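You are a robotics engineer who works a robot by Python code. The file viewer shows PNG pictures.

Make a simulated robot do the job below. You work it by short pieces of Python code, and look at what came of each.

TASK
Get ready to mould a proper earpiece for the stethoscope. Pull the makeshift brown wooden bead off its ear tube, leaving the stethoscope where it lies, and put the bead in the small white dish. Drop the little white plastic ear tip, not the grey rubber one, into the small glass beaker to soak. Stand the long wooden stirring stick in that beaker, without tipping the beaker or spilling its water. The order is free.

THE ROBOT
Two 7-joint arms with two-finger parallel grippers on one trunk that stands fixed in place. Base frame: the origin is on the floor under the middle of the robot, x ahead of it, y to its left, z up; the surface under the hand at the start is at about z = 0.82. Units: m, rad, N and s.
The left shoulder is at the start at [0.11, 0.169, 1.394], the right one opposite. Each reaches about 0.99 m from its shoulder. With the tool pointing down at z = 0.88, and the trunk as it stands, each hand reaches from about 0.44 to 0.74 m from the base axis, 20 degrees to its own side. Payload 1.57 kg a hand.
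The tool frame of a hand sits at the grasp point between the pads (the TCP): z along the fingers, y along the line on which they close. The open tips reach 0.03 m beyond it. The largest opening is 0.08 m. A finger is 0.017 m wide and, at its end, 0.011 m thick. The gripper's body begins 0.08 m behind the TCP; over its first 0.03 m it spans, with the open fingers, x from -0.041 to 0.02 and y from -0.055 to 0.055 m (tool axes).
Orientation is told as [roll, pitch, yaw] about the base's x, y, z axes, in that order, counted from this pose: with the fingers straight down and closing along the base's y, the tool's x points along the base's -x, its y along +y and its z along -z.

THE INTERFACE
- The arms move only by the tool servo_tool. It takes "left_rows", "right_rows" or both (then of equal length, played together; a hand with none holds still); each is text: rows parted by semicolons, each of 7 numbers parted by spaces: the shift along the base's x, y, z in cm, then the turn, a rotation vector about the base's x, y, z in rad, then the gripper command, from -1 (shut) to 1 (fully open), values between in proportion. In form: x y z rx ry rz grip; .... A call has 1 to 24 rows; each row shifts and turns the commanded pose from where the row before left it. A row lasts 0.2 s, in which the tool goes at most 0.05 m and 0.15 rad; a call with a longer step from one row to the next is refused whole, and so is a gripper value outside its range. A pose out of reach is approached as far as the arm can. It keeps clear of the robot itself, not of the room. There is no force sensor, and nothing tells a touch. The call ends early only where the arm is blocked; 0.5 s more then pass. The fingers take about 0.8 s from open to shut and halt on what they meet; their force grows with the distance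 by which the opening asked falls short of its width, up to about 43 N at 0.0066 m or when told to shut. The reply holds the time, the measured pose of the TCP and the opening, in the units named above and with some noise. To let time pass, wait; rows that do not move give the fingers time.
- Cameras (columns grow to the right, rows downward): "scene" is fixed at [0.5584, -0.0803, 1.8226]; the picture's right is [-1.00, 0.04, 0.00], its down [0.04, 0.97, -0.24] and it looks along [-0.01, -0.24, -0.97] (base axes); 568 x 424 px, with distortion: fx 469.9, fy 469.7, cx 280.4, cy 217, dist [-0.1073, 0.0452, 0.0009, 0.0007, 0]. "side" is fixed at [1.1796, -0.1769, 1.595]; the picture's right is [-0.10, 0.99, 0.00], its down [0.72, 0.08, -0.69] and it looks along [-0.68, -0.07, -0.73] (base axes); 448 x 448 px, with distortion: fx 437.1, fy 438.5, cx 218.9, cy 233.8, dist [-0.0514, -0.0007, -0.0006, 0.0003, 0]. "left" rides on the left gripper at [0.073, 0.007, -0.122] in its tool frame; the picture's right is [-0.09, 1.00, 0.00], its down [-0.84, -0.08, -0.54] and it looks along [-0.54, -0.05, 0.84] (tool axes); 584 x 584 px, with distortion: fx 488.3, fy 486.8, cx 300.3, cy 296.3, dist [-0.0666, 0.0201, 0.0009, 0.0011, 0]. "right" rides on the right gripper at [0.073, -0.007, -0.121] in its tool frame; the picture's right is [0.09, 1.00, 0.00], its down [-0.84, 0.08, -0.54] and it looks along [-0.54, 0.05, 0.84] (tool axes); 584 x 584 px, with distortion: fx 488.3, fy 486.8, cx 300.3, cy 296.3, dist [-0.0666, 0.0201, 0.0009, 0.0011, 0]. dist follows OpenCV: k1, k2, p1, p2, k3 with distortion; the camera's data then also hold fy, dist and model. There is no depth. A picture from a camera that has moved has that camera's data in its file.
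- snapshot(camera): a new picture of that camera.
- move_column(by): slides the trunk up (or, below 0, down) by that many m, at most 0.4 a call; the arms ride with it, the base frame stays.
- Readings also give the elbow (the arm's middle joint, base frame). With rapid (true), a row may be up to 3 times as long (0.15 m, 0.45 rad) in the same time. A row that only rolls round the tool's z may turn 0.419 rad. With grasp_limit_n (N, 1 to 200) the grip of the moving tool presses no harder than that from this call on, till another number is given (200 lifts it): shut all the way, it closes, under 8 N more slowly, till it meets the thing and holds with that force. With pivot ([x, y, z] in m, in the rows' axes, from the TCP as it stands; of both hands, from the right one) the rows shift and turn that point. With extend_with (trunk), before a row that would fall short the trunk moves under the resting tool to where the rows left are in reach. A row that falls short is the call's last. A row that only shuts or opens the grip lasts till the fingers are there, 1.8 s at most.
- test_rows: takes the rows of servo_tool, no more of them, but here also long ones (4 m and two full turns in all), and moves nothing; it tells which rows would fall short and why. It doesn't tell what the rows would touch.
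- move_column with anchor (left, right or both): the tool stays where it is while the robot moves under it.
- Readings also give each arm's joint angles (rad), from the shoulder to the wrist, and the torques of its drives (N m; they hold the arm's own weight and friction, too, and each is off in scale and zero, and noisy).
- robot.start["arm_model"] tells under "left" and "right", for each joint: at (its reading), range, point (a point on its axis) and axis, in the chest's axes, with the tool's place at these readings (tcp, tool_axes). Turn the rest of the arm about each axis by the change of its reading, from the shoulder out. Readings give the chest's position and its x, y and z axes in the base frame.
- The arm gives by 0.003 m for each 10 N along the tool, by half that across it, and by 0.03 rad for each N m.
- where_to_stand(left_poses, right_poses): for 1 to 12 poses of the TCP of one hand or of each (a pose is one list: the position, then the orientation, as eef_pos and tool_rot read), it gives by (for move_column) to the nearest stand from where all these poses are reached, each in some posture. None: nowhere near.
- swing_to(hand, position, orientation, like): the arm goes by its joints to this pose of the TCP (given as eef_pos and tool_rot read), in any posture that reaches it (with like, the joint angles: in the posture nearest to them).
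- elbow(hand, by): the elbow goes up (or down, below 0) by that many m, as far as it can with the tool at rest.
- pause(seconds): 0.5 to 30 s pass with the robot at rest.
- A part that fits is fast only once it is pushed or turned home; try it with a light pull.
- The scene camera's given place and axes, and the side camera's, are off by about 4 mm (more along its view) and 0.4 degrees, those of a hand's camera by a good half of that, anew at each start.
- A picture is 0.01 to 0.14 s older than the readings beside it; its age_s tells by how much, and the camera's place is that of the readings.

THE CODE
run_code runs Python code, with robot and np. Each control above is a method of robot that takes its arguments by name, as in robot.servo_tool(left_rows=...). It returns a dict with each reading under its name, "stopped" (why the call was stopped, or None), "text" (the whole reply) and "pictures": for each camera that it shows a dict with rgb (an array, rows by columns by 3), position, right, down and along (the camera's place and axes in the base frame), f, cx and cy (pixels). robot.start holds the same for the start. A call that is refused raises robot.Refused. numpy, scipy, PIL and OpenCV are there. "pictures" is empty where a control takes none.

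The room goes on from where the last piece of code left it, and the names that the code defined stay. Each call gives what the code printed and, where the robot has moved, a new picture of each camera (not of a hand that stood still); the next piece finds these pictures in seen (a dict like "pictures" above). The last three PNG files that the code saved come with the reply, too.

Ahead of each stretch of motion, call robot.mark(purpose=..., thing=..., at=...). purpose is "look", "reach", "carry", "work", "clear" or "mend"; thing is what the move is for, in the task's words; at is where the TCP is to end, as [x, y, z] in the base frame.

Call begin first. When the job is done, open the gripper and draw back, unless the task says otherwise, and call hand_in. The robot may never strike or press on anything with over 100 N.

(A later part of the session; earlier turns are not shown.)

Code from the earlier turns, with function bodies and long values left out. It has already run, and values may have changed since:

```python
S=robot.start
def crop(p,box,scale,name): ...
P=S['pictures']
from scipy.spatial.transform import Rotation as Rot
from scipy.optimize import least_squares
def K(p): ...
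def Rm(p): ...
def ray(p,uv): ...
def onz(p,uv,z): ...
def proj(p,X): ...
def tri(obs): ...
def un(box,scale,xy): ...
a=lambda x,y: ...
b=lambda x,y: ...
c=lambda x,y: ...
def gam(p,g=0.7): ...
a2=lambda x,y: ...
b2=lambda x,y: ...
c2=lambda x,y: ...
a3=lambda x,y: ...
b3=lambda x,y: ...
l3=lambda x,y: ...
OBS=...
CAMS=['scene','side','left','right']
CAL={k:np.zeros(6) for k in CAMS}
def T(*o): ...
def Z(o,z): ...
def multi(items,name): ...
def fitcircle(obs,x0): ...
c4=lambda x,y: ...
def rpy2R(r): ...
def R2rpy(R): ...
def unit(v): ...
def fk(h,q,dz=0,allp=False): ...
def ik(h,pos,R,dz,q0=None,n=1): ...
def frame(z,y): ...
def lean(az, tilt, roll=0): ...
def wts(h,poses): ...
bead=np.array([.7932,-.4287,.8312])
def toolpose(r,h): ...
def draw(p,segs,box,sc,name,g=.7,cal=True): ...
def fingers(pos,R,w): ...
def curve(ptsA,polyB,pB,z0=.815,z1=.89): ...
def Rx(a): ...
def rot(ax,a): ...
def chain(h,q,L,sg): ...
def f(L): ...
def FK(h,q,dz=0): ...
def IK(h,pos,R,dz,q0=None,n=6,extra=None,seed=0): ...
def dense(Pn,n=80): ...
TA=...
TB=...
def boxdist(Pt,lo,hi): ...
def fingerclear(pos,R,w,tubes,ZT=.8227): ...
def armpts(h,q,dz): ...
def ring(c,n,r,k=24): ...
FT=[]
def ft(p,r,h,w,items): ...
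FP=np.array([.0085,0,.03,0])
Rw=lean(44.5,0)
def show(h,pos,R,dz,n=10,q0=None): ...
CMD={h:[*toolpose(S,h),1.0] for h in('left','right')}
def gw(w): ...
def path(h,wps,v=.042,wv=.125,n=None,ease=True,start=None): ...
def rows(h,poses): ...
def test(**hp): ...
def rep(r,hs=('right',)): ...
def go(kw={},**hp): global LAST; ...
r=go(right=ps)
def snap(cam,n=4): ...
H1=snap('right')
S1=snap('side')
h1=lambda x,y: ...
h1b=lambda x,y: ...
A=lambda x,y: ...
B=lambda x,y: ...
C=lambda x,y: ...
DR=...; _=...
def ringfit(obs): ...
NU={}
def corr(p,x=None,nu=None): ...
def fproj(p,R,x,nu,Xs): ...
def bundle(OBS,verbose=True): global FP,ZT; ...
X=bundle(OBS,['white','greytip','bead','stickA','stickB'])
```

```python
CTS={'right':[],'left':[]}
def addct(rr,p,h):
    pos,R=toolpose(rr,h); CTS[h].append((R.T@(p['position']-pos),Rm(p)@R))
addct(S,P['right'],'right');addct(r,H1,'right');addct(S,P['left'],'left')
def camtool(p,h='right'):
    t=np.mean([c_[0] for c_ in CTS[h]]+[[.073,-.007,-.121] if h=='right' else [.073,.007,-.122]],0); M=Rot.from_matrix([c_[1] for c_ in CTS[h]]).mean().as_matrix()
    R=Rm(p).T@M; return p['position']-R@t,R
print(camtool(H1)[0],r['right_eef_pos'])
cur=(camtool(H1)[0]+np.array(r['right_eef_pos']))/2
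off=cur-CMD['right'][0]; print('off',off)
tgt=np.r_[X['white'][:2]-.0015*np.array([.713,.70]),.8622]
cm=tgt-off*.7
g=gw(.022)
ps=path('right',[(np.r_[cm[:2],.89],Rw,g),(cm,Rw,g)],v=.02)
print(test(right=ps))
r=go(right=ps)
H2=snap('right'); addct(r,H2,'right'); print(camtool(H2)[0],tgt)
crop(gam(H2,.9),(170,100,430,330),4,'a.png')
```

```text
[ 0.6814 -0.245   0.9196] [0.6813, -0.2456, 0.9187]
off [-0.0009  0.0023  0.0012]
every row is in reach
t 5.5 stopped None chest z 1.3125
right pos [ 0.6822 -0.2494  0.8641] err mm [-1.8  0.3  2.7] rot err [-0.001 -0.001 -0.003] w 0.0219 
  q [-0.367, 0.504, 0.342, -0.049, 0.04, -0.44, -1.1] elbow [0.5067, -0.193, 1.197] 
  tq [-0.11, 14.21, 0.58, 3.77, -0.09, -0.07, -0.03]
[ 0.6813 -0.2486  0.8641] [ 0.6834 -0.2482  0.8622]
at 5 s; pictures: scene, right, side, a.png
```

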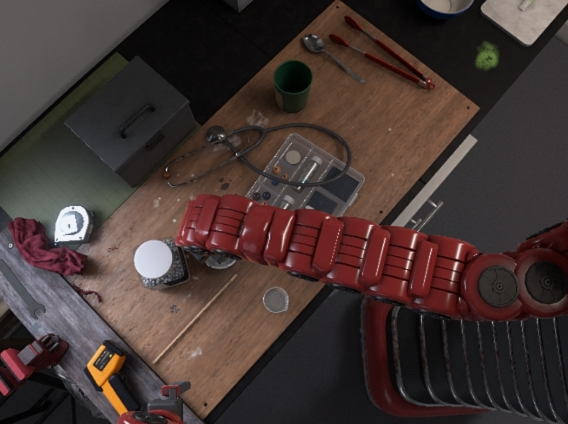

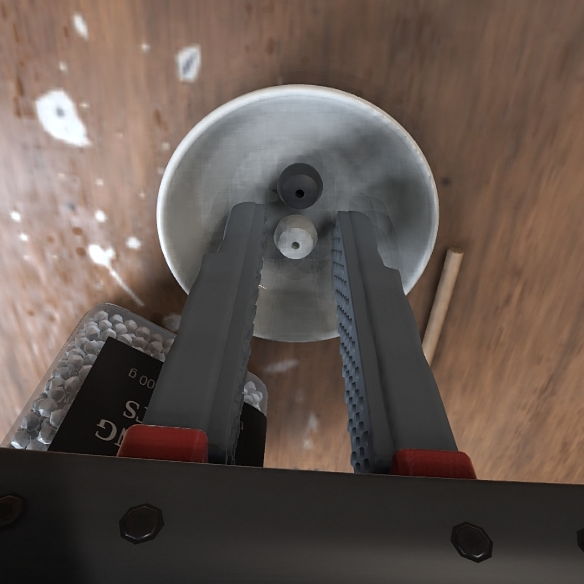

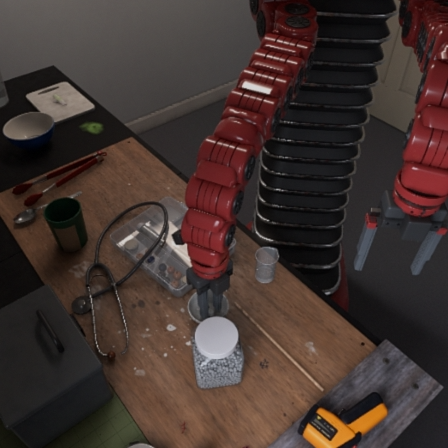

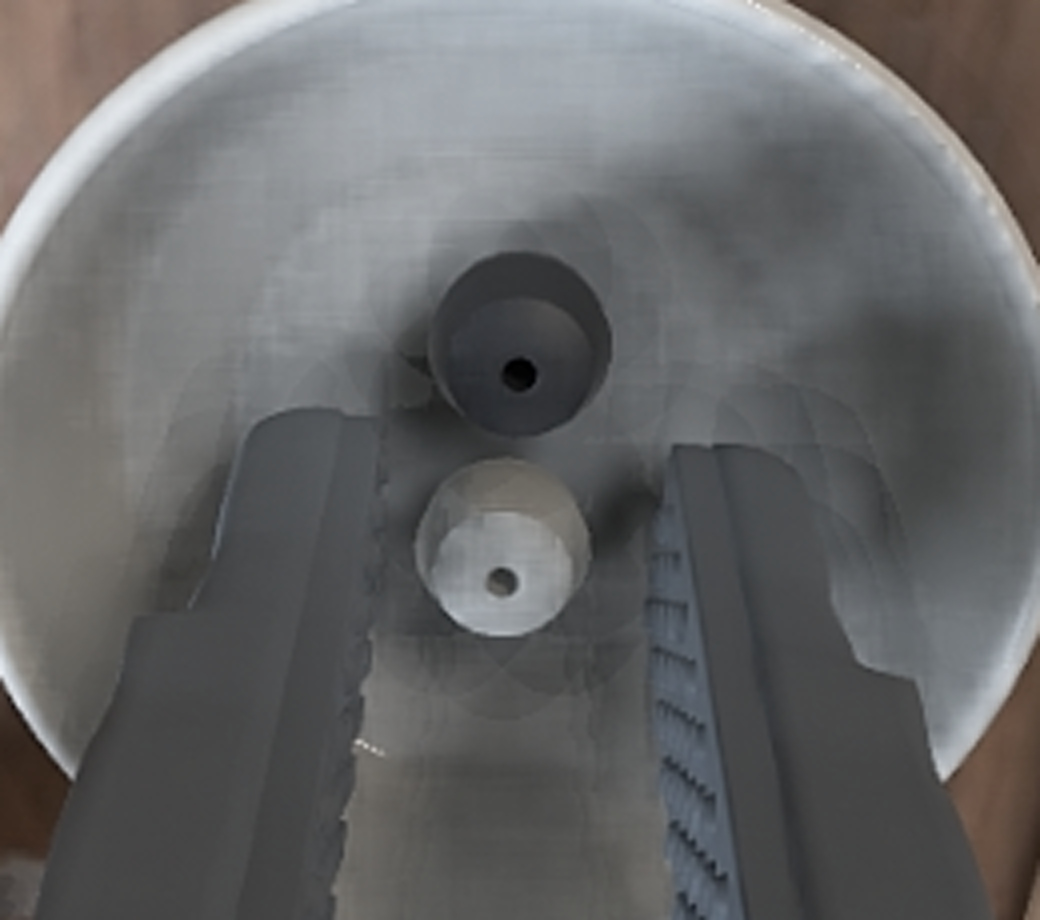

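```python
h2=lambda x,y:(H2,un((170,100),4,(x,y)))
OBS['white'][1].append(h2(502,581)); OBS['greytip'][1].append(h2(519,375))
def blob(p,uv,rad=6,sign=1):
    g=p['rgb'].astype(float).mean(2); x,y=int(round(uv[0])),int(round(uv[1]))
    w=g[y-rad:y+rad+1,x-rad:x+rad+1]*sign; bg=np.median(np.r_[w[0],w[-1],w[:,0],w[:,-1]]); w=np.clip(w-bg-.35*(w.max()-bg),0,None)
    yy,xx=np.mgrid[-rad:rad+1,-rad:rad+1]; return (x+(w*xx).sum()/w.sum(),y+(w*yy).sum()/w.sum())
OBS['stickA'][1].append((H2,(456,251.5)))
for n,rad,sg in (('s13',22,1),('s14',14,1),('s16',9,1),('s15',8,-1)):
    uv=proj(corr(H2),X[n]); b_=blob(H2,uv,rad,sg); print(n,uv,b_)
    if n!='s13': OBS[n][1].append((H2,b_))
for i,(u1,u2) in enumerate([((137,165),(100,216)),((162,188),(133,243)),((177,30),(146,47))]):
    OBS['t%d'%i]=(1,[(H1,blob(H1,u1,8)),(H2,blob(H2,u2,9))])
X=bundle(OBS,['white','greytip','bead','stickA','s14','s15','s16','t0','t1','t2'])
pos,R=camtool(H2); print('white in tool',R.T@(X['white']-pos))
```

```text
s13 [188.8695  66.2819] (np.float64(188.6542528028762), np.float64(62.16627245060473))
s14 [81.001  29.5958] (np.float64(79.95293889902088), np.float64(25.194011146318353))
s16 [ 15.4685 218.2928] (np.float64(15.348408912505283), np.float64(215.82745607149326))
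s15 [444.6615 184.449 ] (np.float64(445.3387210119466), np.float64(181.372733661279))
ZT 0.8207 +- 0.0014 FP [0.008  0.0011 0.03   0.0001] cost 38.756036565152904
scene [-0.0004  0.0004  0.0017 -0.0027  0.0024  0.0023]
side [-0.0005 -0.001  -0.0022  0.0021 -0.001  -0.0005]
left [ 0.0009  0.001   0.0029 -0.0006  0.0063 -0.0004]
right [ 0.0007  0.0013  0.0028 -0.0008 -0.0017 -0.0001]
nu [ 0.0001  0.0001  0.0001 -0.0002  0.0008 -0.0002]
nu [ 0.0003 -0.0004 -0.0005  0.0007  0.0001  0.0009]
nu [-0.0001  0.0003  0.0002 -0.0006 -0.     -0.0001]
nu [-0.0001 -0.      0.0001  0.0001 -0.0004 -0.0007]
stickA [ 0.6457 -0.2007  0.8241] [[-0.1, -0.2], [0.1, 0.1], [0.2, 0.3], [0.0, -0.3]]
bead [ 0.797  -0.428   0.8294] [[0.2, 0.5], [-0.3, -0.0], [-0.0, 0.4]]
white [ 0.6841 -0.2473  0.8405] [[-0.1, 0.1], [0.2, -0.2], [-0.2, -0.1], [0.1, -0.2], [-0.3, 0.0]]
greytip [ 0.6717 -0.2597  0.8393] [[-0.3, 0.1], [0.1, -0.3], [-0.5, -0.6], [0.2, 0.4], [-0.2, -0.2]]
s14 [ 0.6917 -0.3382  0.8208] [[-0.2, -0.2], [0.2, 0.2], [-0.2, -0.8], [0.3, 0.3]]
s15 [ 0.6345 -0.2248  0.8207] [[0.2, -0.1], [-0.1, 0.1], [-0.6, -0.1], [0.1, 0.3]]
s16 [ 0.7617 -0.3163  0.8207] [[-0.1, -0.1], [0.0, -0.1], [0.4, 0.1], [-0.2, 0.0]]
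t0 [ 0.7375 -0.2953  0.8207] [[-0.2, -0.1], [0.1, 0.1]]
t1 [ 0.7367 -0.2802  0.8207] [[0.0, -0.2], [-0.0, 0.1]]
t2 [ 0.6816 -0.3215  0.8207] [[-0.0, -0.1], [0.0, 0.1]]
white in tool [-0.0028 -0.001   0.0236]
at 5 s; pictures: none, as the robot has not moved
```

```python
A=lambda x,y:(P['scene'],un((255,280),14,(x,y)))
B=lambda x,y:(P['side'],un((246,240),14,(x-560,y)))
BKO=[A(295,103),A(118,270),A(290,455),A(465,270),A(170,155),A(170,400),A(415,155),B(695,215),B(850,100),B(860,345),B(750,305),B(970,305),B(745,130)]
BK,_=fitcircle(BKO,[.56,-.14,.88,.025]); print(BK)
p0=CMD['right'][0]+[.0008,0,-.002]
r=go({'grasp_limit_n':10},right=[(p0,Rw,gw(.022)),(p0,Rw,-1.)])
H3=snap('right',2); addct(r,H3,'right'); crop(gam(H3,.9),(170,100,430,330),4,'a.png')
Rb=lean(0,-22); held=np.array([-.002,0,.029])
pb=np.r_[BK[:2],BK[2]+.012]-Rb@held
ps=path('right',[(p0+[0,0,.035],Rw,-1),(np.array([.645,-.205,.945]),lean(22,-9),-1),(pb,Rb,-1)],v=.035)
print(len(ps),test(right=ps))
```

```text
[ 0.5644 -0.1405  0.8898  0.0242]
t 6.7 stopped None chest z 1.3125
right pos [ 0.6844 -0.2487  0.8618] err mm [-0.4  1.   2.4] rot err [ 0.001  0.002 -0.002] w 0.0125 
  q [-0.351, 0.499, 0.33, -0.044, 0.049, -0.445, -1.094] elbow [0.5105, -0.1925, 1.1963] 
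  tq [0.54, 12.06, 0.52, 0.63, 0.06, -0.66, 0.07]
10 every row is in reach
at 7 s; pictures: scene, right, side, a.png
```

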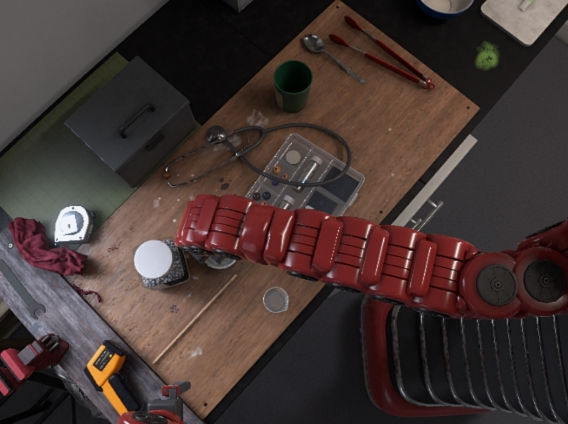

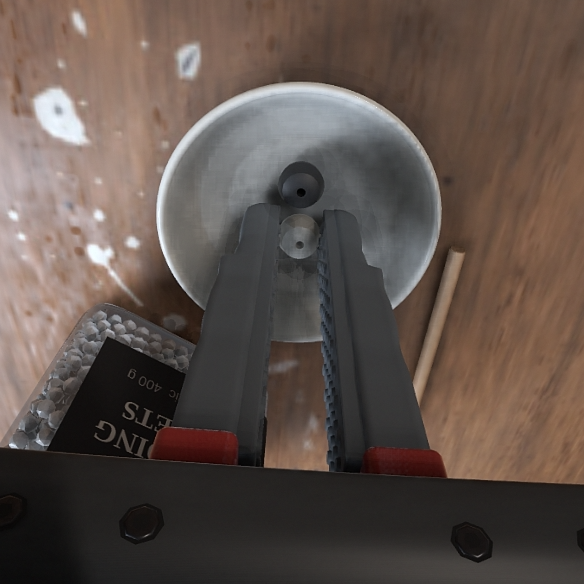

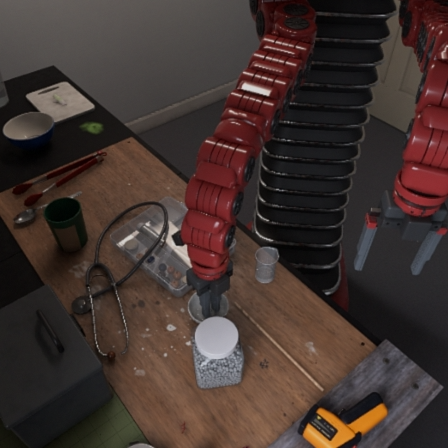

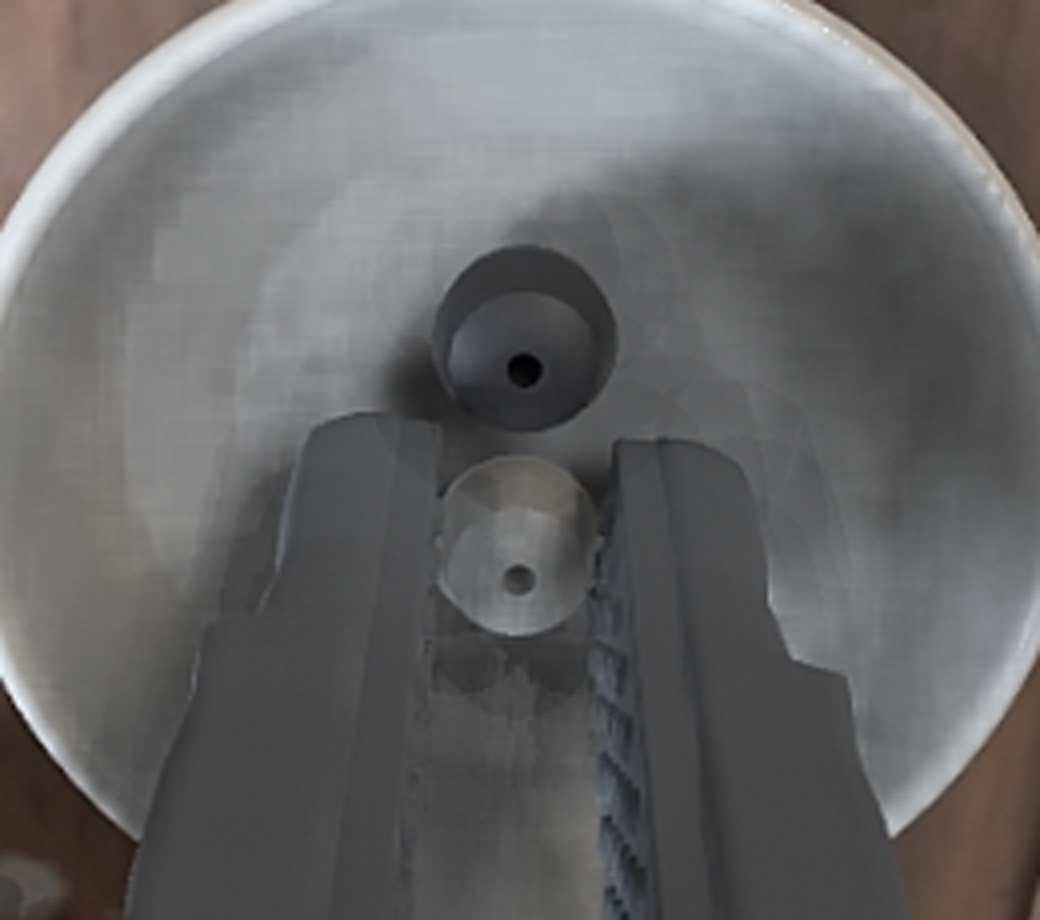

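```python
robot.mark(purpose='carry',thing='white plastic ear tip',at=[float(x) for x in pb])
r=go(right=ps)
H4=snap('right',3); addct(r,H4,'right'); pos,R=camtool(H4); print(pos,pos+R@held)
draw(H4,[ring(BK[:3],[0,0,1.],BK[3],48),(ring(np.r_[BK[:2],ZT],[0,0,1.],.021,48),(255,255,0))],(150,100,450,380),3,'a.png',g=.9)
```

```text
t 9.2 stopped None chest z 1.3125
right pos [ 0.5715 -0.1402  0.9316] err mm [-1.9  0.3  2.2] rot err [-0.002 -0.001  0.003] w 0.0125 
  q [-0.796, 0.564, 0.506, -0.058, -0.18, -0.592, -0.199] elbow [0.4865, -0.1029, 1.2461] 
  tq [-0.18, 11.32, -0.94, 3.13, -0.21, -0.35, 0.05]
[ 0.5713 -0.1405  0.9304] [ 0.5623 -0.1406  0.9027]
at 9 s; pictures: scene, right, side, a.png
```

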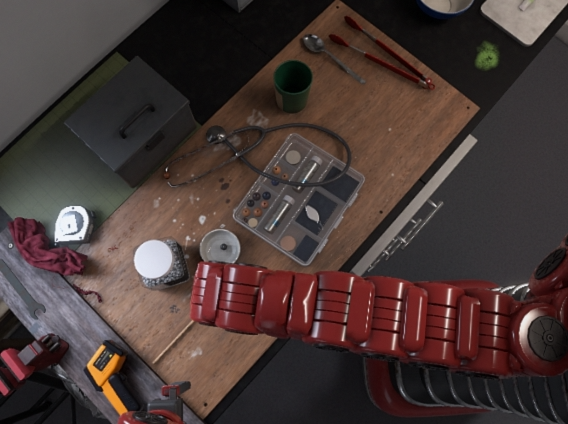

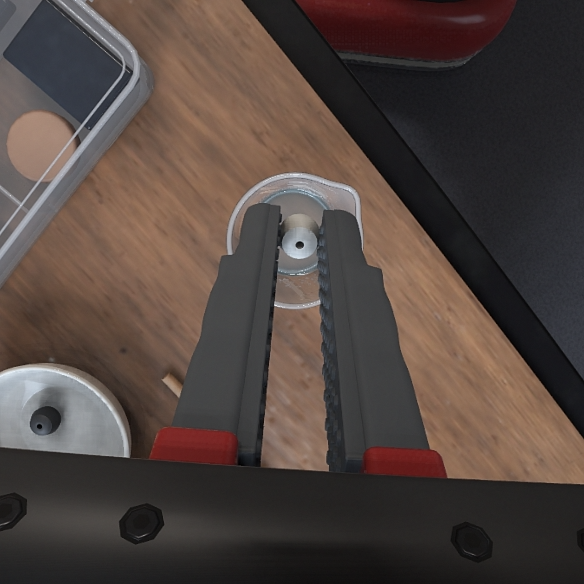

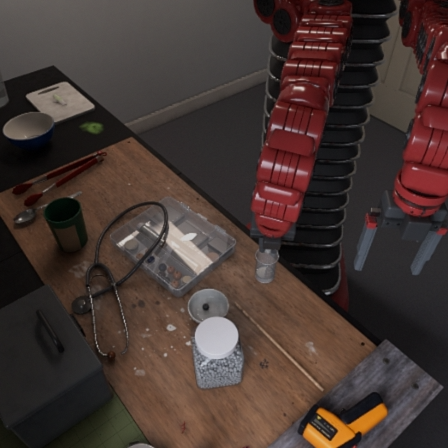

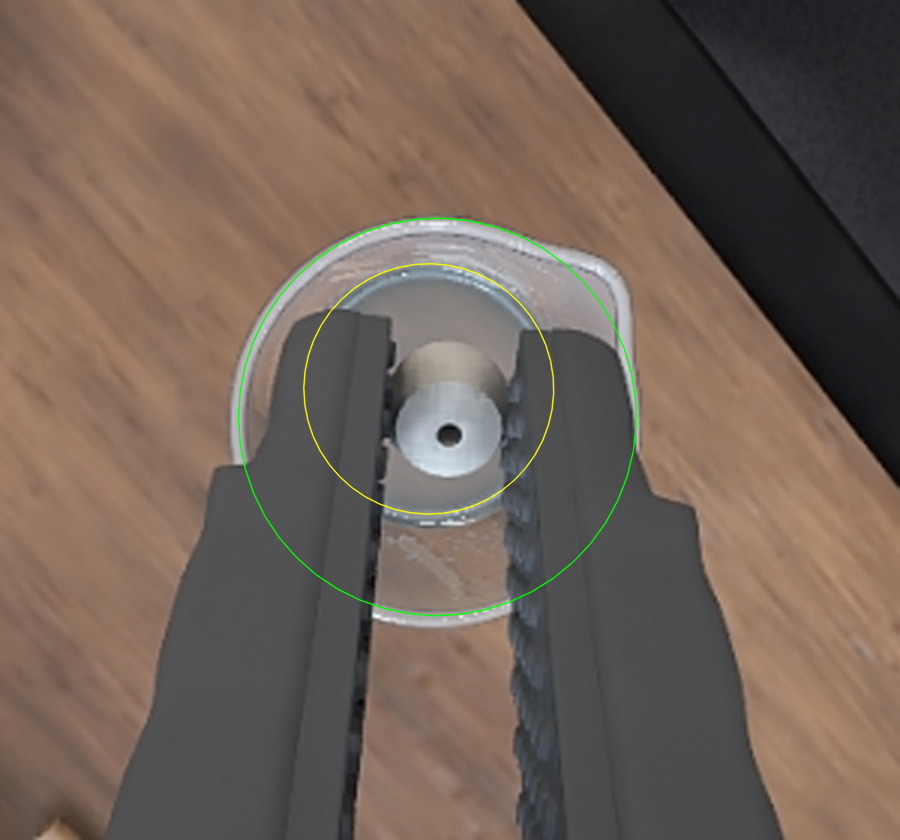

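```python
h4=lambda x,y:(H4,un((150,100),3,(x,y)))
BKO+=[h4(435,223),h4(236,420),h4(440,620),h4(290,283),h4(634,440),h4(380,613)]
BK,_=fitcircle(BKO,BK); print(BK,_)
robot.mark(purpose='clear',thing='white plastic ear tip',at=[float(x) for x in pb])
r=go(right=[(CMD['right'][0],Rb,gw(.024))])
sh=X['bead']-bead; print('shift',sh); TA=TA+sh; TB=TB+sh; bead=X['bead'].copy(); TU=np.vstack([TA,TB])
Rg=lean(-57,36,10); pg=bead-Rg@[.004,0,.026]
print(fingerclear(pg,Rg,.021,TU,ZT),fingerclear(pg,Rg,.014,TU,ZT),pg)
for dz in(-.1,-.12,-.14,-.16): print(dz,show('right',pg,Rg,dz,n=2))
pre=pg-Rg[:,2]*.05+[0,0,.01]
ps=path('right',[(np.array([.63,-.18,.975]),lean(-12,-8),gw(.023)),(np.array([.71,-.29,1.01]),lean(-38,16,4),gw(.022)),(pre+[0,0,.13],Rg,gw(.022))])
print(len(ps),test(right=ps))
```

```text
[ 0.5647 -0.1406  0.8901  0.0242] [ 0.1 -0.1  0.5  0.3 -0.3 -0.3  0.2 -0.   0.1  0.6 -0.3 -0.7 -0.4 -0.4  0.1  0.3  0.1 -0.1  0.4]
t 9.7 stopped None chest z 1.3125
right pos [ 0.5716 -0.1401  0.9315] err mm [-1.8  0.4  2.1] rot err [-0.001  0.004  0.001] w 0.0237 
  q [-0.791, 0.562, 0.503, -0.058, -0.176, -0.593, -0.197] elbow [0.4897, -0.1011, 1.2473] 
  tq [-0.38, 11.36, -0.76, 2.42, -0.21, -0.35, -0.02]
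shift [ 0.0038  0.0007 -0.0018]
(np.float64(0.0010066779155205596), np.float64(0.0031509839712032667)) (np.float64(0.001363915348240874), np.float64(0.0010107748256149005)) [ 0.7898 -0.4182  0.8527]
-0.1 (1.9, [0.21, 0.5, -0.02, -0.01, -0.51, -0.35, 1.15])
-0.12 (0.0, [0.14, 0.5, 0.03, 0.01, -0.48, -0.37, 1.09])
-0.14 (0.0, [0.05, 0.5, 0.1, 0.03, -0.44, -0.39, 1.02])
-0.16 (0.0, [0.0, 0.51, 0.13, 0.03, -0.43, -0.4, 0.98])
14 every row is in reach
at 10 s; pictures: scene, right, side
```

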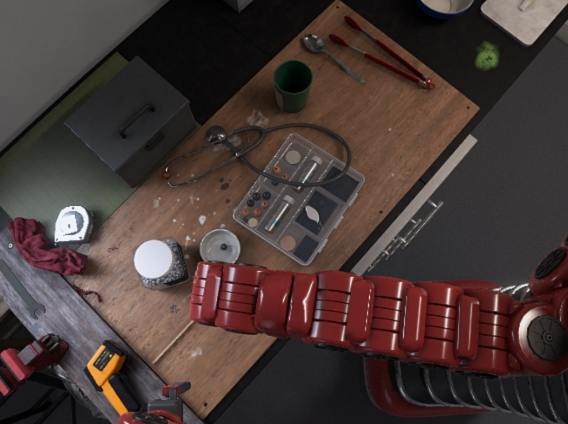

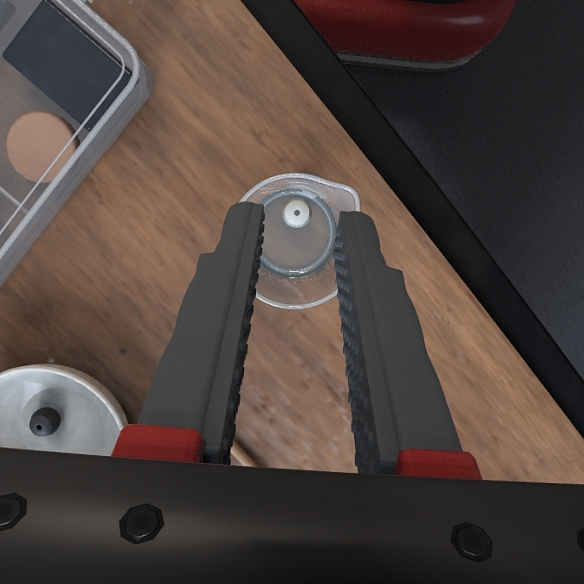

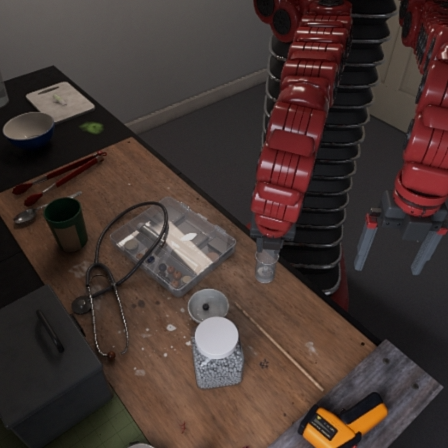

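```python
H5=dict(seen['right']);H5['cam']='right'; tipB=onz(corr(H5),(297,213),.837); print('tip in beaker',tipB)
def margin(h,pos,R,dz):
    u=unit(np.r_[pos[:2]-[.11,-.169 if h=='right' else .169],0]); return 30-IK(h,pos+u*.03,R,dz,n=1)[0][0]*1000
Gt=np.array([.6045,-.436,.847])+sh
for az,tilt,roll in[(-57,36,10),(-55,38,10),(-52,36,15),(-58,40,8)]:
    R=lean(az,tilt,roll); pos=bead-R@[.004,0,.026]
    print(az,tilt,roll,np.round(np.array(fingerclear(pos,R,.021,TU,ZT)+fingerclear(pos,R,.014,TU,ZT))*1000,1),[round(margin('right',pos,R,dz),1) for dz in(-.1,-.13,-.16,-.2)])
    for dz in(-.13,):
        sr=[q for tgt in ([.5,-.3,1.4],[.4,-.6,1.2]) for e,q in IK('right',pos,R,dz,n=1,extra=lambda nd:.004*(nd[8]-tgt)) if e<.002]
        for lt in(55,60):
            RL=lean(-50,lt,180); pl=Gt-RL[:,2]*.03
            sl=[q for zz in(.9,1.3) for e,q in IK('left',pl,RL,dz,n=4,extra=lambda nd:[.004*(nd[8][2]-zz)]) if e<.002]
            ds=[np.linalg.norm(armpts('left',a_,dz)[:,None]-armpts('right',b_,dz)[None],axis=2).min() for a_ in sl for b_ in sr]
            print('   ',dz,lt,np.round(sorted(ds),2) if ds else None)
```

```text
tip in beaker [ 0.5554 -0.1405  0.837 ]
-57 36 10 [1.  3.2 1.4 1. ] [np.float64(7.3), np.float64(11.0), np.float64(13.6), np.float64(15.3)]
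    -0.13 55 [0.07 0.07 0.08 0.08 0.09 0.1  0.1  0.1  0.1  0.11 0.11 0.11]
    -0.13 60 [0.1  0.1  0.11 0.12 0.12 0.12 0.13 0.13]
-55 38 10 [0.9 2.8 1.3 0.8] [np.float64(13.0), np.float64(16.8), np.float64(19.6), np.float64(21.5)]
    -0.13 55 [0.08 0.08 0.08 0.08 0.11 0.11 0.13 0.13 0.13 0.13 0.13 0.13]
    -0.13 60 [0.12 0.12 0.12 0.12 0.15 0.15 0.15 0.15]
-52 36 15 [0.2 2.8 0.7 0.6] [np.float64(13.6), np.float64(17.3), np.float64(19.9), np.float64(21.6)]
    -0.13 55 [0.08 0.09 0.09 0.09 0.11 0.12 0.13 0.13 0.13 0.13 0.13 0.14]
    -0.13 60 [0.12 0.12 0.12 0.13 0.15 0.15 0.16 0.16]
-58 40 8 [1.1 3.5 1.5 1.3] [np.float64(11.5), np.float64(15.5), np.float64(18.5), np.float64(20.7)]
    -0.13 55 [0.08 0.08 0.08 0.09 0.11 0.11 0.12 0.12 0.12 0.12 0.13 0.13]
    -0.13 60 [0.11 0.11 0.12 0.12 0.14 0.14 0.15 0.15]
at 10 s; pictures: none, as the robot has not moved
```

```python
Rg=lean(-55,38,10); pg=bead-Rg@[.004,0,.026]
pre=pg-Rg[:,2]*.04+[0,0,.012]
ps=path('right',[(np.array([.63,-.18,.975]),lean(-12,-8),gw(.024)),(np.array([.71,-.29,1.01]),lean(-38,17,4),gw(.024)),(pre+[0,0,.13],Rg,gw(.024))])
t=test(right=ps); print(t)
if t.startswith('every'):
    robot.mark(purpose='reach',thing='brown wooden bead',at=[float(x) for x in pg])
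    r=go(right=ps)
    if not r['stopped']:
        z0=r['chest position'][2]
        r=robot.move_column(by=-.13); LAST=r
        for h in CMD: CMD[h][0]=CMD[h][0]+[0,0,-.13]
        rep(r,('right','left'))
        H6=snap('right'); addct(r,H6,'right')
        draw(H6,[TA,TB,(ring(bead,bead-H6['position'],.0072),(255,255,0))],(130,80,470,340),3,'a.png',g=.8)
```

```text
every row is in reach
t 13.8 stopped None chest z 1.3125
right pos [ 0.7714 -0.3989  1.0277] err mm [-3.5 -1.2  1.9] rot err [0.002 0.001 0.003] w 0.0237 
  q [-0.433, 0.478, 0.403, 0.073, -0.281, -0.408, 0.813] elbow [0.4991, -0.1935, 1.2191] 
  tq [-0.11, 13.86, 1.52, 3.65, -0.55, 0.54, 0.05]
t 16.2 stopped None chest z 1.1798
right pos [ 0.7723 -0.3986  0.8969] err mm [-2.6 -0.9  1.1] rot err [0.002 0.002 0.004] w 0.0237 
  q [-0.433, 0.483, 0.403, 0.072, -0.29, -0.407, 0.81] elbow [0.4985, -0.1967, 1.0873] 
  tq [0.61, 13.73, 1.01, 4.5, -0.7, 0.52, 0.05]
left pos [0.712  0.0428 0.9502] err mm [0.  0.2 0.6] rot err [ 0.002  0.002 -0.   ] w 0.0798 
  q [0.003, 0.607, -0.14, 0.012, 0.072, -0.62, 0.288] elbow [0.5209, 0.1012, 1.1996] 
  tq [0.89, 15.07, -0.62, 5.35, 0.12, -0.19, -0.19]
at 16 s; pictures: scene, right, left, side, a.png
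```

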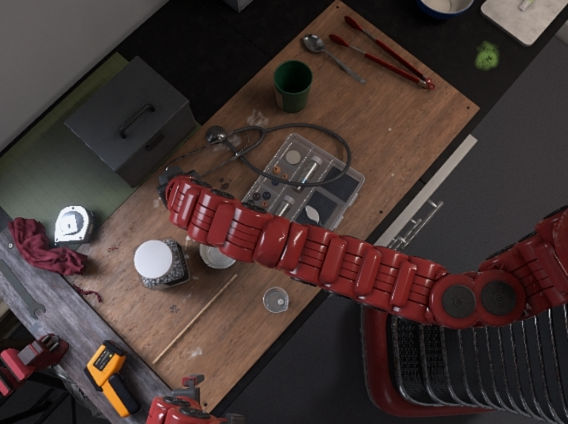

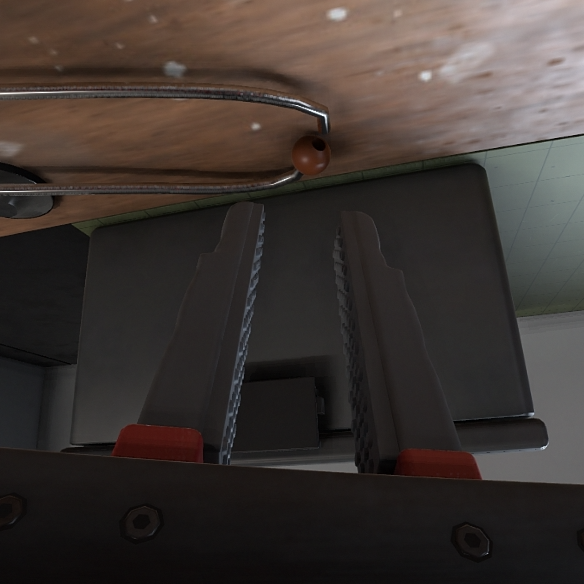

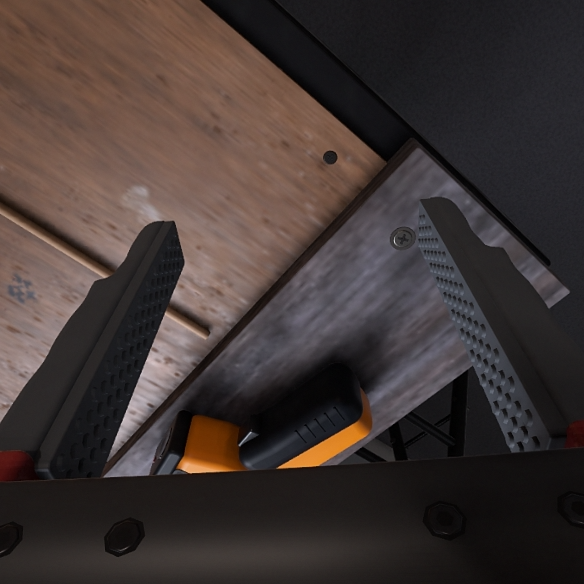

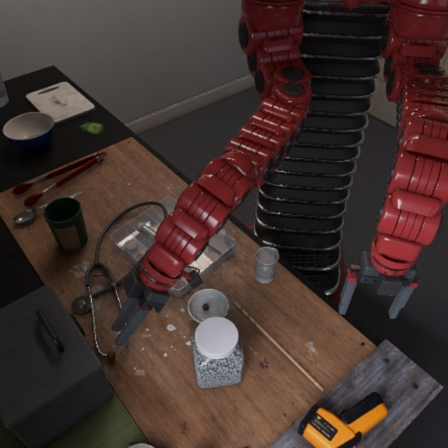

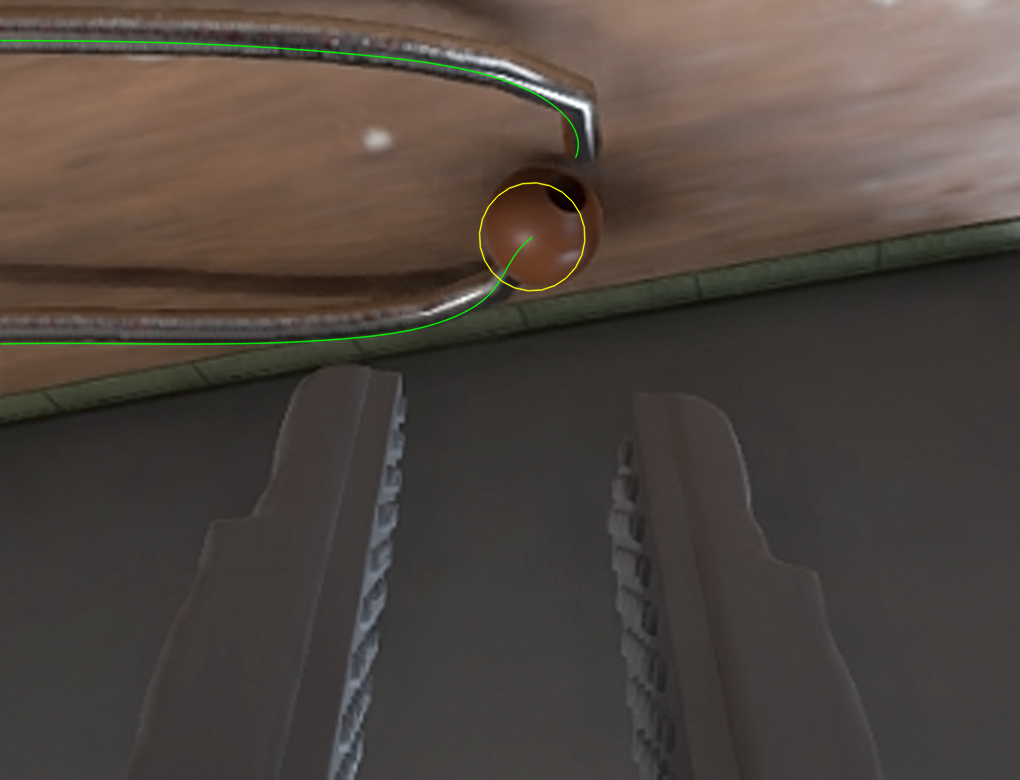

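```python
h6=lambda x,y:(H6,un((130,80),3,(x,y)))
L6=snap('left',2); addct(r,L6,'left')
for n,uv,rad in(('s9',(255,126),9),('s8',(175,69),13),('s6',(337,14),13),('s7',(425,76),10)):
    b_=blob(H6,uv,rad); print(n,proj(corr(H6),X[n]),b_); OBS[n][1].append((H6,b_))
OBS['bead'][1].append(h6(542,225))
OBS['hole'][1].append((L6,blob(L6,(330,157),11,-1))); OBS['screw'][1].append((L6,(402.5,238))); OBS['stickB'][1].append((L6,(208,334.5))); OBS['grey'][1].append((L6,(21,289)))
X=bundle(OBS,['bead','s9','s8','s6','s7','hole','stickB','stickA','screw'])
crop(gam(H6,.55),(270,95,350,195),10,'a.png')
```

```text
s9 [252.2399 128.7133] (np.float64(255.25092270768485), np.float64(125.91045197550203))
s8 [173.5197  97.0886] (np.float64(174.0471666035188), np.float64(66.50208387980531))
s6 [334.3633  16.5818] (np.float64(337.3249552238806), np.float64(13.441731343283582))
s7 [421.8554  78.1356] (np.float64(425.4385473787058), np.float64(75.30171093582756))
ZT 0.8197 +- 0.0008 FP [ 0.008   0.0009  0.03   -0.    ] cost 88.79690006935031
scene [-0.0003  0.0007  0.003  -0.0028  0.0018  0.0012]
side [-0.0002  0.     -0.0011  0.002  -0.0011 -0.0015]
left [ 0.0007  0.0011  0.0033 -0.0004  0.0077 -0.0006]
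right [ 0.0006  0.0012  0.0038 -0.0009 -0.001  -0.0014]
nu [ 0.     -0.      0.0001  0.0003  0.0008 -0.0003]
nu [ 0.0002  0.0003 -0.0001 -0.0006  0.0002  0.    ]
nu [ 0.0002 -0.0004 -0.0005  0.0008  0.0001  0.001 ]
nu [-0.0001  0.0002  0.0003 -0.0005 -0.     -0.0001]
nu [-0.     -0.      0.0001  0.     -0.0004 -0.0006]
nu [-0.0001  0.0001  0.     -0.0002 -0.0001 -0.0005]
hole [0.7166 0.0608 0.8197] [[-0.1, -0.2], [0.0, -0.1], [0.3, 0.0], [0.2, 0.1]]
screw [0.7585 0.0961 0.8366] [[-0.3, 0.0], [0.0, -0.1], [0.5, 0.2]]
stickB [ 0.8228 -0.0234  0.8221] [[-0.2, 0.3], [-0.1, 0.0], [-0.3, -0.9], [-0.2, 0.2]]
stickA [ 0.646  -0.2004  0.8231] [[-0.1, -0.2], [0.2, 0.0], [0.2, 0.3], [-0.1, -0.3]]
s6 [ 0.7732 -0.3723  0.8198] [[-0.0, -0.2], [-0.2, -0.0], [0.0, 0.4], [0.1, -0.5]]
s7 [ 0.8151 -0.3776  0.8198] [[-0.2, -0.2], [-0.0, 0.0], [0.2, 0.2], [-0.1, -0.4]]
s8 [ 0.7407 -0.4273  0.8193] [[0.4, 0.5], [0.1, -0.2], [1.0, -0.6], [0.4, 24.0]]
s9 [ 0.7746 -0.4307  0.8198] [[-0.1, -0.1], [-0.0, 0.0], [0.2, 0.5], [-0.2, -0.3]]
bead [ 0.7977 -0.4272  0.8282] [[0.1, 0.6], [-0.2, 0.1], [0.2, 0.4], [-0.3, 0.1]]
at 16 s; pictures: a.png
```

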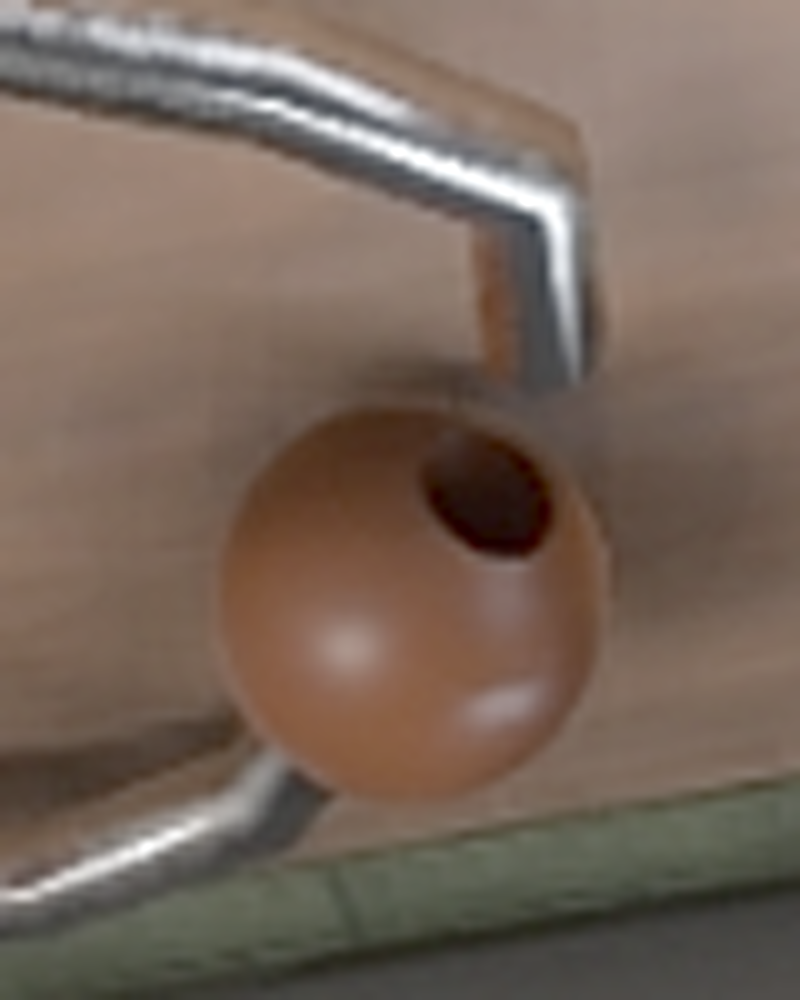

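```python
OBS['s8'][1].pop()
h6b=lambda x,y:(H6,un((270,95),10,(x,y)))
OBS['bead'][1][-1]=h6b(413,603)
X=bundle(OBS,['bead','stickA','stickB'])
bead=X['bead'].copy(); q=corr(H6)
o,d0=ray(q,h6b(413,603)[1]); D=np.linalg.norm(bead-o); cb=o+d0*D
rb=np.mean([D*np.linalg.norm(np.cross(d0,ray(q,h6b(*u)[1])[1])) for u in((217,603),(610,603),(413,405),(413,801))]); print('r',rb)
o,d=ray(q,h6b(487,493)[1]); rr=np.sqrt(rb**2-.0028**2); bq=d@(cb-o); t=bq-np.sqrt(bq**2-(D*D-rr*rr)); ax=unit(o+d*t-cb); print('axis',ax,np.degrees(np.arctan2(ax[1],ax[0])))
c2l=[c2(*u) for u in[(150,300),(200,410),(250,480),(300,525),(360,547),(420,542),(490,536)]]
pa=[h6(*u) for u in[(0,325),(150,327),(300,327),(380,323),(430,314),(480,298),(503,284),(542,225)]]
tA=curve(c2l,pa,H6,.82,.84)
c2r=[c2(*u) for u in[(690,90),(735,220),(757,340),(755,430),(735,490),(690,505),(652,522)]]
pbb=[h6(*u) for u in[(0,28),(200,33),(350,43),(450,57),(520,78),(578,108),(582,155)]]
tB=curve(c2r,pbb,H6,.82,.84)
```

```text
ZT 0.8199 +- 0.0008 FP [ 0.008   0.001   0.0299 -0.    ] cost 41.98659322058159
scene [-0.0004  0.0007  0.0026 -0.0026  0.0019  0.0009]
side [-0.     -0.     -0.0016  0.0022 -0.0015 -0.0018]
left [ 0.0007  0.0011  0.0031 -0.0005  0.0078 -0.0007]
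right [ 0.0006  0.0013  0.0035 -0.0009 -0.0014 -0.001 ]
nu [ 0.     -0.      0.0001  0.0003  0.0008 -0.0003]
nu [ 0.0002  0.0003 -0.0001 -0.0006  0.0002  0.    ]
nu [ 0.0002 -0.0004 -0.0004  0.0008  0.0001  0.0008]
nu [-0.0001  0.0003  0.0003 -0.0006 -0.0001 -0.0002]
nu [-0.      0.      0.0001 -0.     -0.0003 -0.0008]
nu [-0.0002  0.     -0.     -0.0001 -0.0004 -0.0001]
stickB [ 0.8228 -0.0234  0.8223] [[-0.2, 0.3], [-0.1, 0.0], [-0.3, -0.9], [-0.2, 0.2]]
stickA [ 0.646  -0.2005  0.8233] [[-0.1, -0.2], [0.2, 0.0], [0.2, 0.3], [-0.1, -0.3]]
bead [ 0.7979 -0.4273  0.8282] [[0.1, 0.6], [-0.2, 0.2], [0.3, 0.3], [-0.4, 0.2]]
r 0.007945942199671627
axis [-0.1607  0.9868 -0.0176] 99.2507336551332
[ 0.7662 -0.4684  0.8301] 0.07
[ 0.7813 -0.4615  0.8295] 0.07
[ 0.791  -0.455   0.8292] 0.06
[ 0.798  -0.4487  0.828 ] 0.06
[ 0.8003 -0.4417  0.8283] 0.19
[ 0.7993 -0.4352  0.8279] 0.03
[ 0.7979 -0.4276  0.8277] 0.38
[ 0.7324 -0.4162  0.8315] 0.07
[ 0.7487 -0.4088  0.8315] 0.03
[ 0.7651 -0.4037  0.8308] 0.15
[ 0.7777 -0.4017  0.8305] 0.1
[ 0.7861 -0.4025  0.8308] 0.17
[ 0.7901 -0.4067  0.8292] 0.01
[ 0.7929 -0.4104  0.8292] 0.01
at 16 s; pictures: none, as the robot has not moved
```

```python
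dpull=unit([-.16,.987,0])
TA=dense([[.733,-.4805,.8325]]+tA[:-1].tolist()+[bead.tolist()],120); TB=dense(tB,100); TU=np.vstack([TA,TB])
for bx,m in((.004,.004),(.0035,.0045),(.0045,.0045),(.003,.004)):
    pos=bead-Rg@[bx,0,.03-m]; print(bx,m,np.round(np.array(fingerclear(pos,Rg,.023,TU,ZT)+fingerclear(pos,Rg,.0145,TU,ZT))*1000,1))
pg=bead-Rg@[.004,0,.0258]
cur=(camtool(H6)[0]+np.array(r['right_eef_pos']))/2; off=cur-CMD['right'][0]; print('off',off)
cm=pg-off
ps=path('right',[(cm-Rg[:,2]*.012+[0,0,.004],Rg,gw(.0237)),(cm,Rg,gw(.0237))],v=.016)
CMD['right'][2]=gw(.024); ps=[(p,R,gw(.024)) for p,R,_ in ps]
t=test(right=ps); print(len(ps),t)
if t.startswith('every'):
    r=go(right=ps)
    H7=snap('right'); addct(r,H7,'right'); pos,R=camtool(H7); print(pos,pg,'bead in tool',R.T@(bead-pos))
    draw(H7,[TA,TB,(ring(bead,bead-H7['position'],.008),(255,255,0))],(180,100,420,320),4,'a.png',g=.6)
    S7=snap('side'); crop(gam(S7,.6),(70,290,170,380),9,'b.png')
```

```text
0.004 0.004 [0.4 5.3 0.9 2.5]
0.0035 0.0045 [-0.3  5.1  0.2  2.2]
0.0045 0.0045 [0.3 4.8 0.8 2.2]
0.003 0.004 [-0.2  5.6  0.3  2.5]
off [-0.0033 -0.0008  0.0009]
5 every row is in reach
t 17.7 stopped None chest z 1.1798
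right pos [ 0.7909 -0.4171  0.8526] err mm [-2.4 -0.7  2.5] rot err [0.002 0.002 0.002] w 0.0237 
  q [-0.143, 0.494, 0.222, 0.021, -0.407, -0.354, 0.953] elbow [0.5196, -0.2237, 1.0776] 
  tq [0.54, 16.8, 0.86, 4.49, -0.57, 0.25, -0.02]
[ 0.791  -0.4172  0.8504] [ 0.79   -0.4172  0.8509] bead in tool [ 0.0039 -0.0008  0.025 ]
at 18 s; pictures: scene, right, side, a.png, b.png
```

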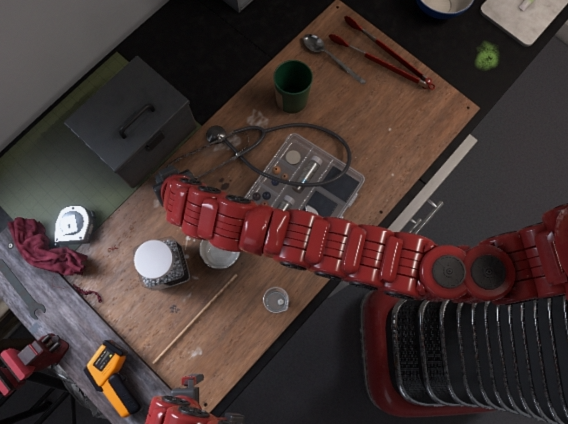

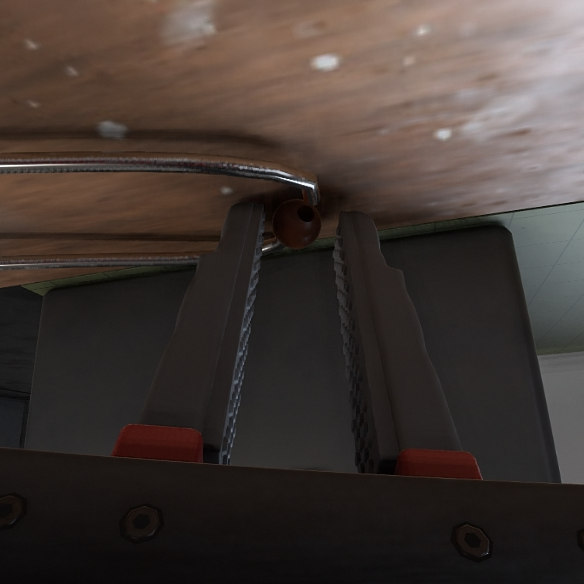

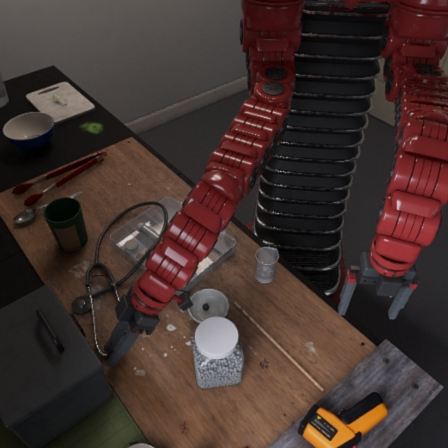

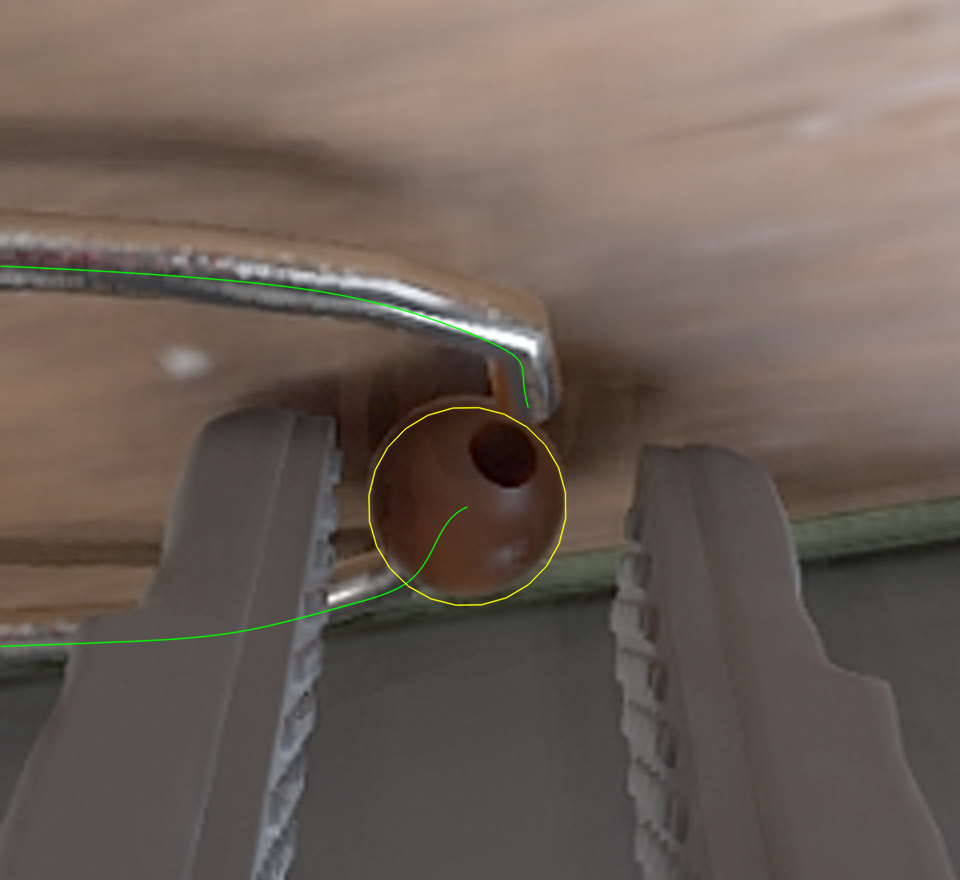

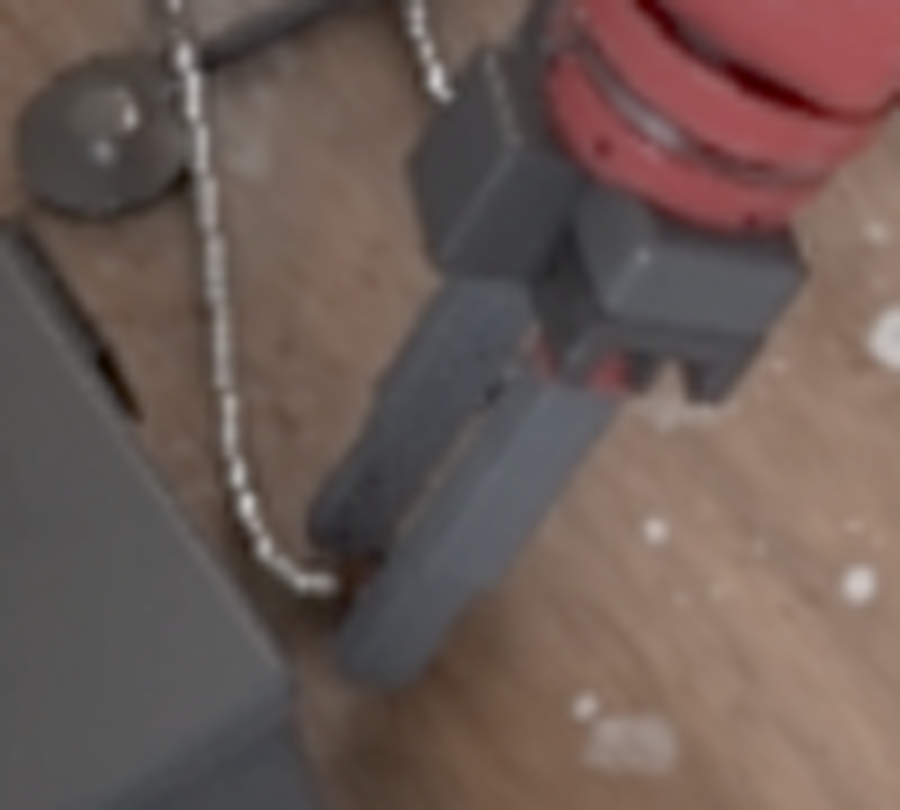

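```python
p0=CMD['right'][0]+Rg@[.0003,-.0007,0]
r=go({'grasp_limit_n':25},right=[(p0,Rg,-1.)])
H8=snap('right',2); addct(r,H8,'right'); S8=snap('side',4)
print(r['right_grip_width'])
if .012<r['right_grip_width']<.018:
    p1=p0+dpull*.007+[0,0,.0005]
    robot.mark(purpose='work',thing='brown wooden bead',at=[float(x) for x in pg+dpull*.007])
    r=go(right=[(p0+(p1-p0)*k,Rg,-1.) for k in(.25,.5,.75,1)])
    H9=snap('right',2); addct(r,H9,'right'); S9=snap('side',4)
    multi([(gam(H8,.6),(180,100,400,320),3),(gam(H9,.6),(180,100,400,320),3)],'a.png')
    multi([(gam(S8,.6),(60,240,160,380),7),(gam(S9,.6),(60,240,160,380),7)],'b.png')
```

```text
t 19.4 stopped None chest z 1.1798
right pos [ 0.7901 -0.4167  0.8512] err mm [-2.4 -0.2  1.4] rot err [0.002 0.005 0.003] w 0.0146 
  q [-0.15, 0.492, 0.227, 0.021, -0.401, -0.354, 0.946] elbow [0.5196, -0.2237, 1.0776] 
  tq [0.1, 16.69, 0.64, 4.19, -0.64, 0.33, 0.0]
0.0146
t 20.6 stopped None chest z 1.1798
right pos [ 0.7884 -0.4128  0.8522] err mm [-3.  -3.2  1.9] rot err [0.001 0.006 0.003] w 0.0146 
  q [-0.188, 0.487, 0.246, 0.031, -0.386, -0.363, 0.935] elbow [0.5148, -0.2165, 1.0743] 
  tq [-0.5, 16.83, 0.63, 4.43, -0.56, 0.75, 0.08]
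at 21 s; pictures: scene, right, side, a.png, b.png
```

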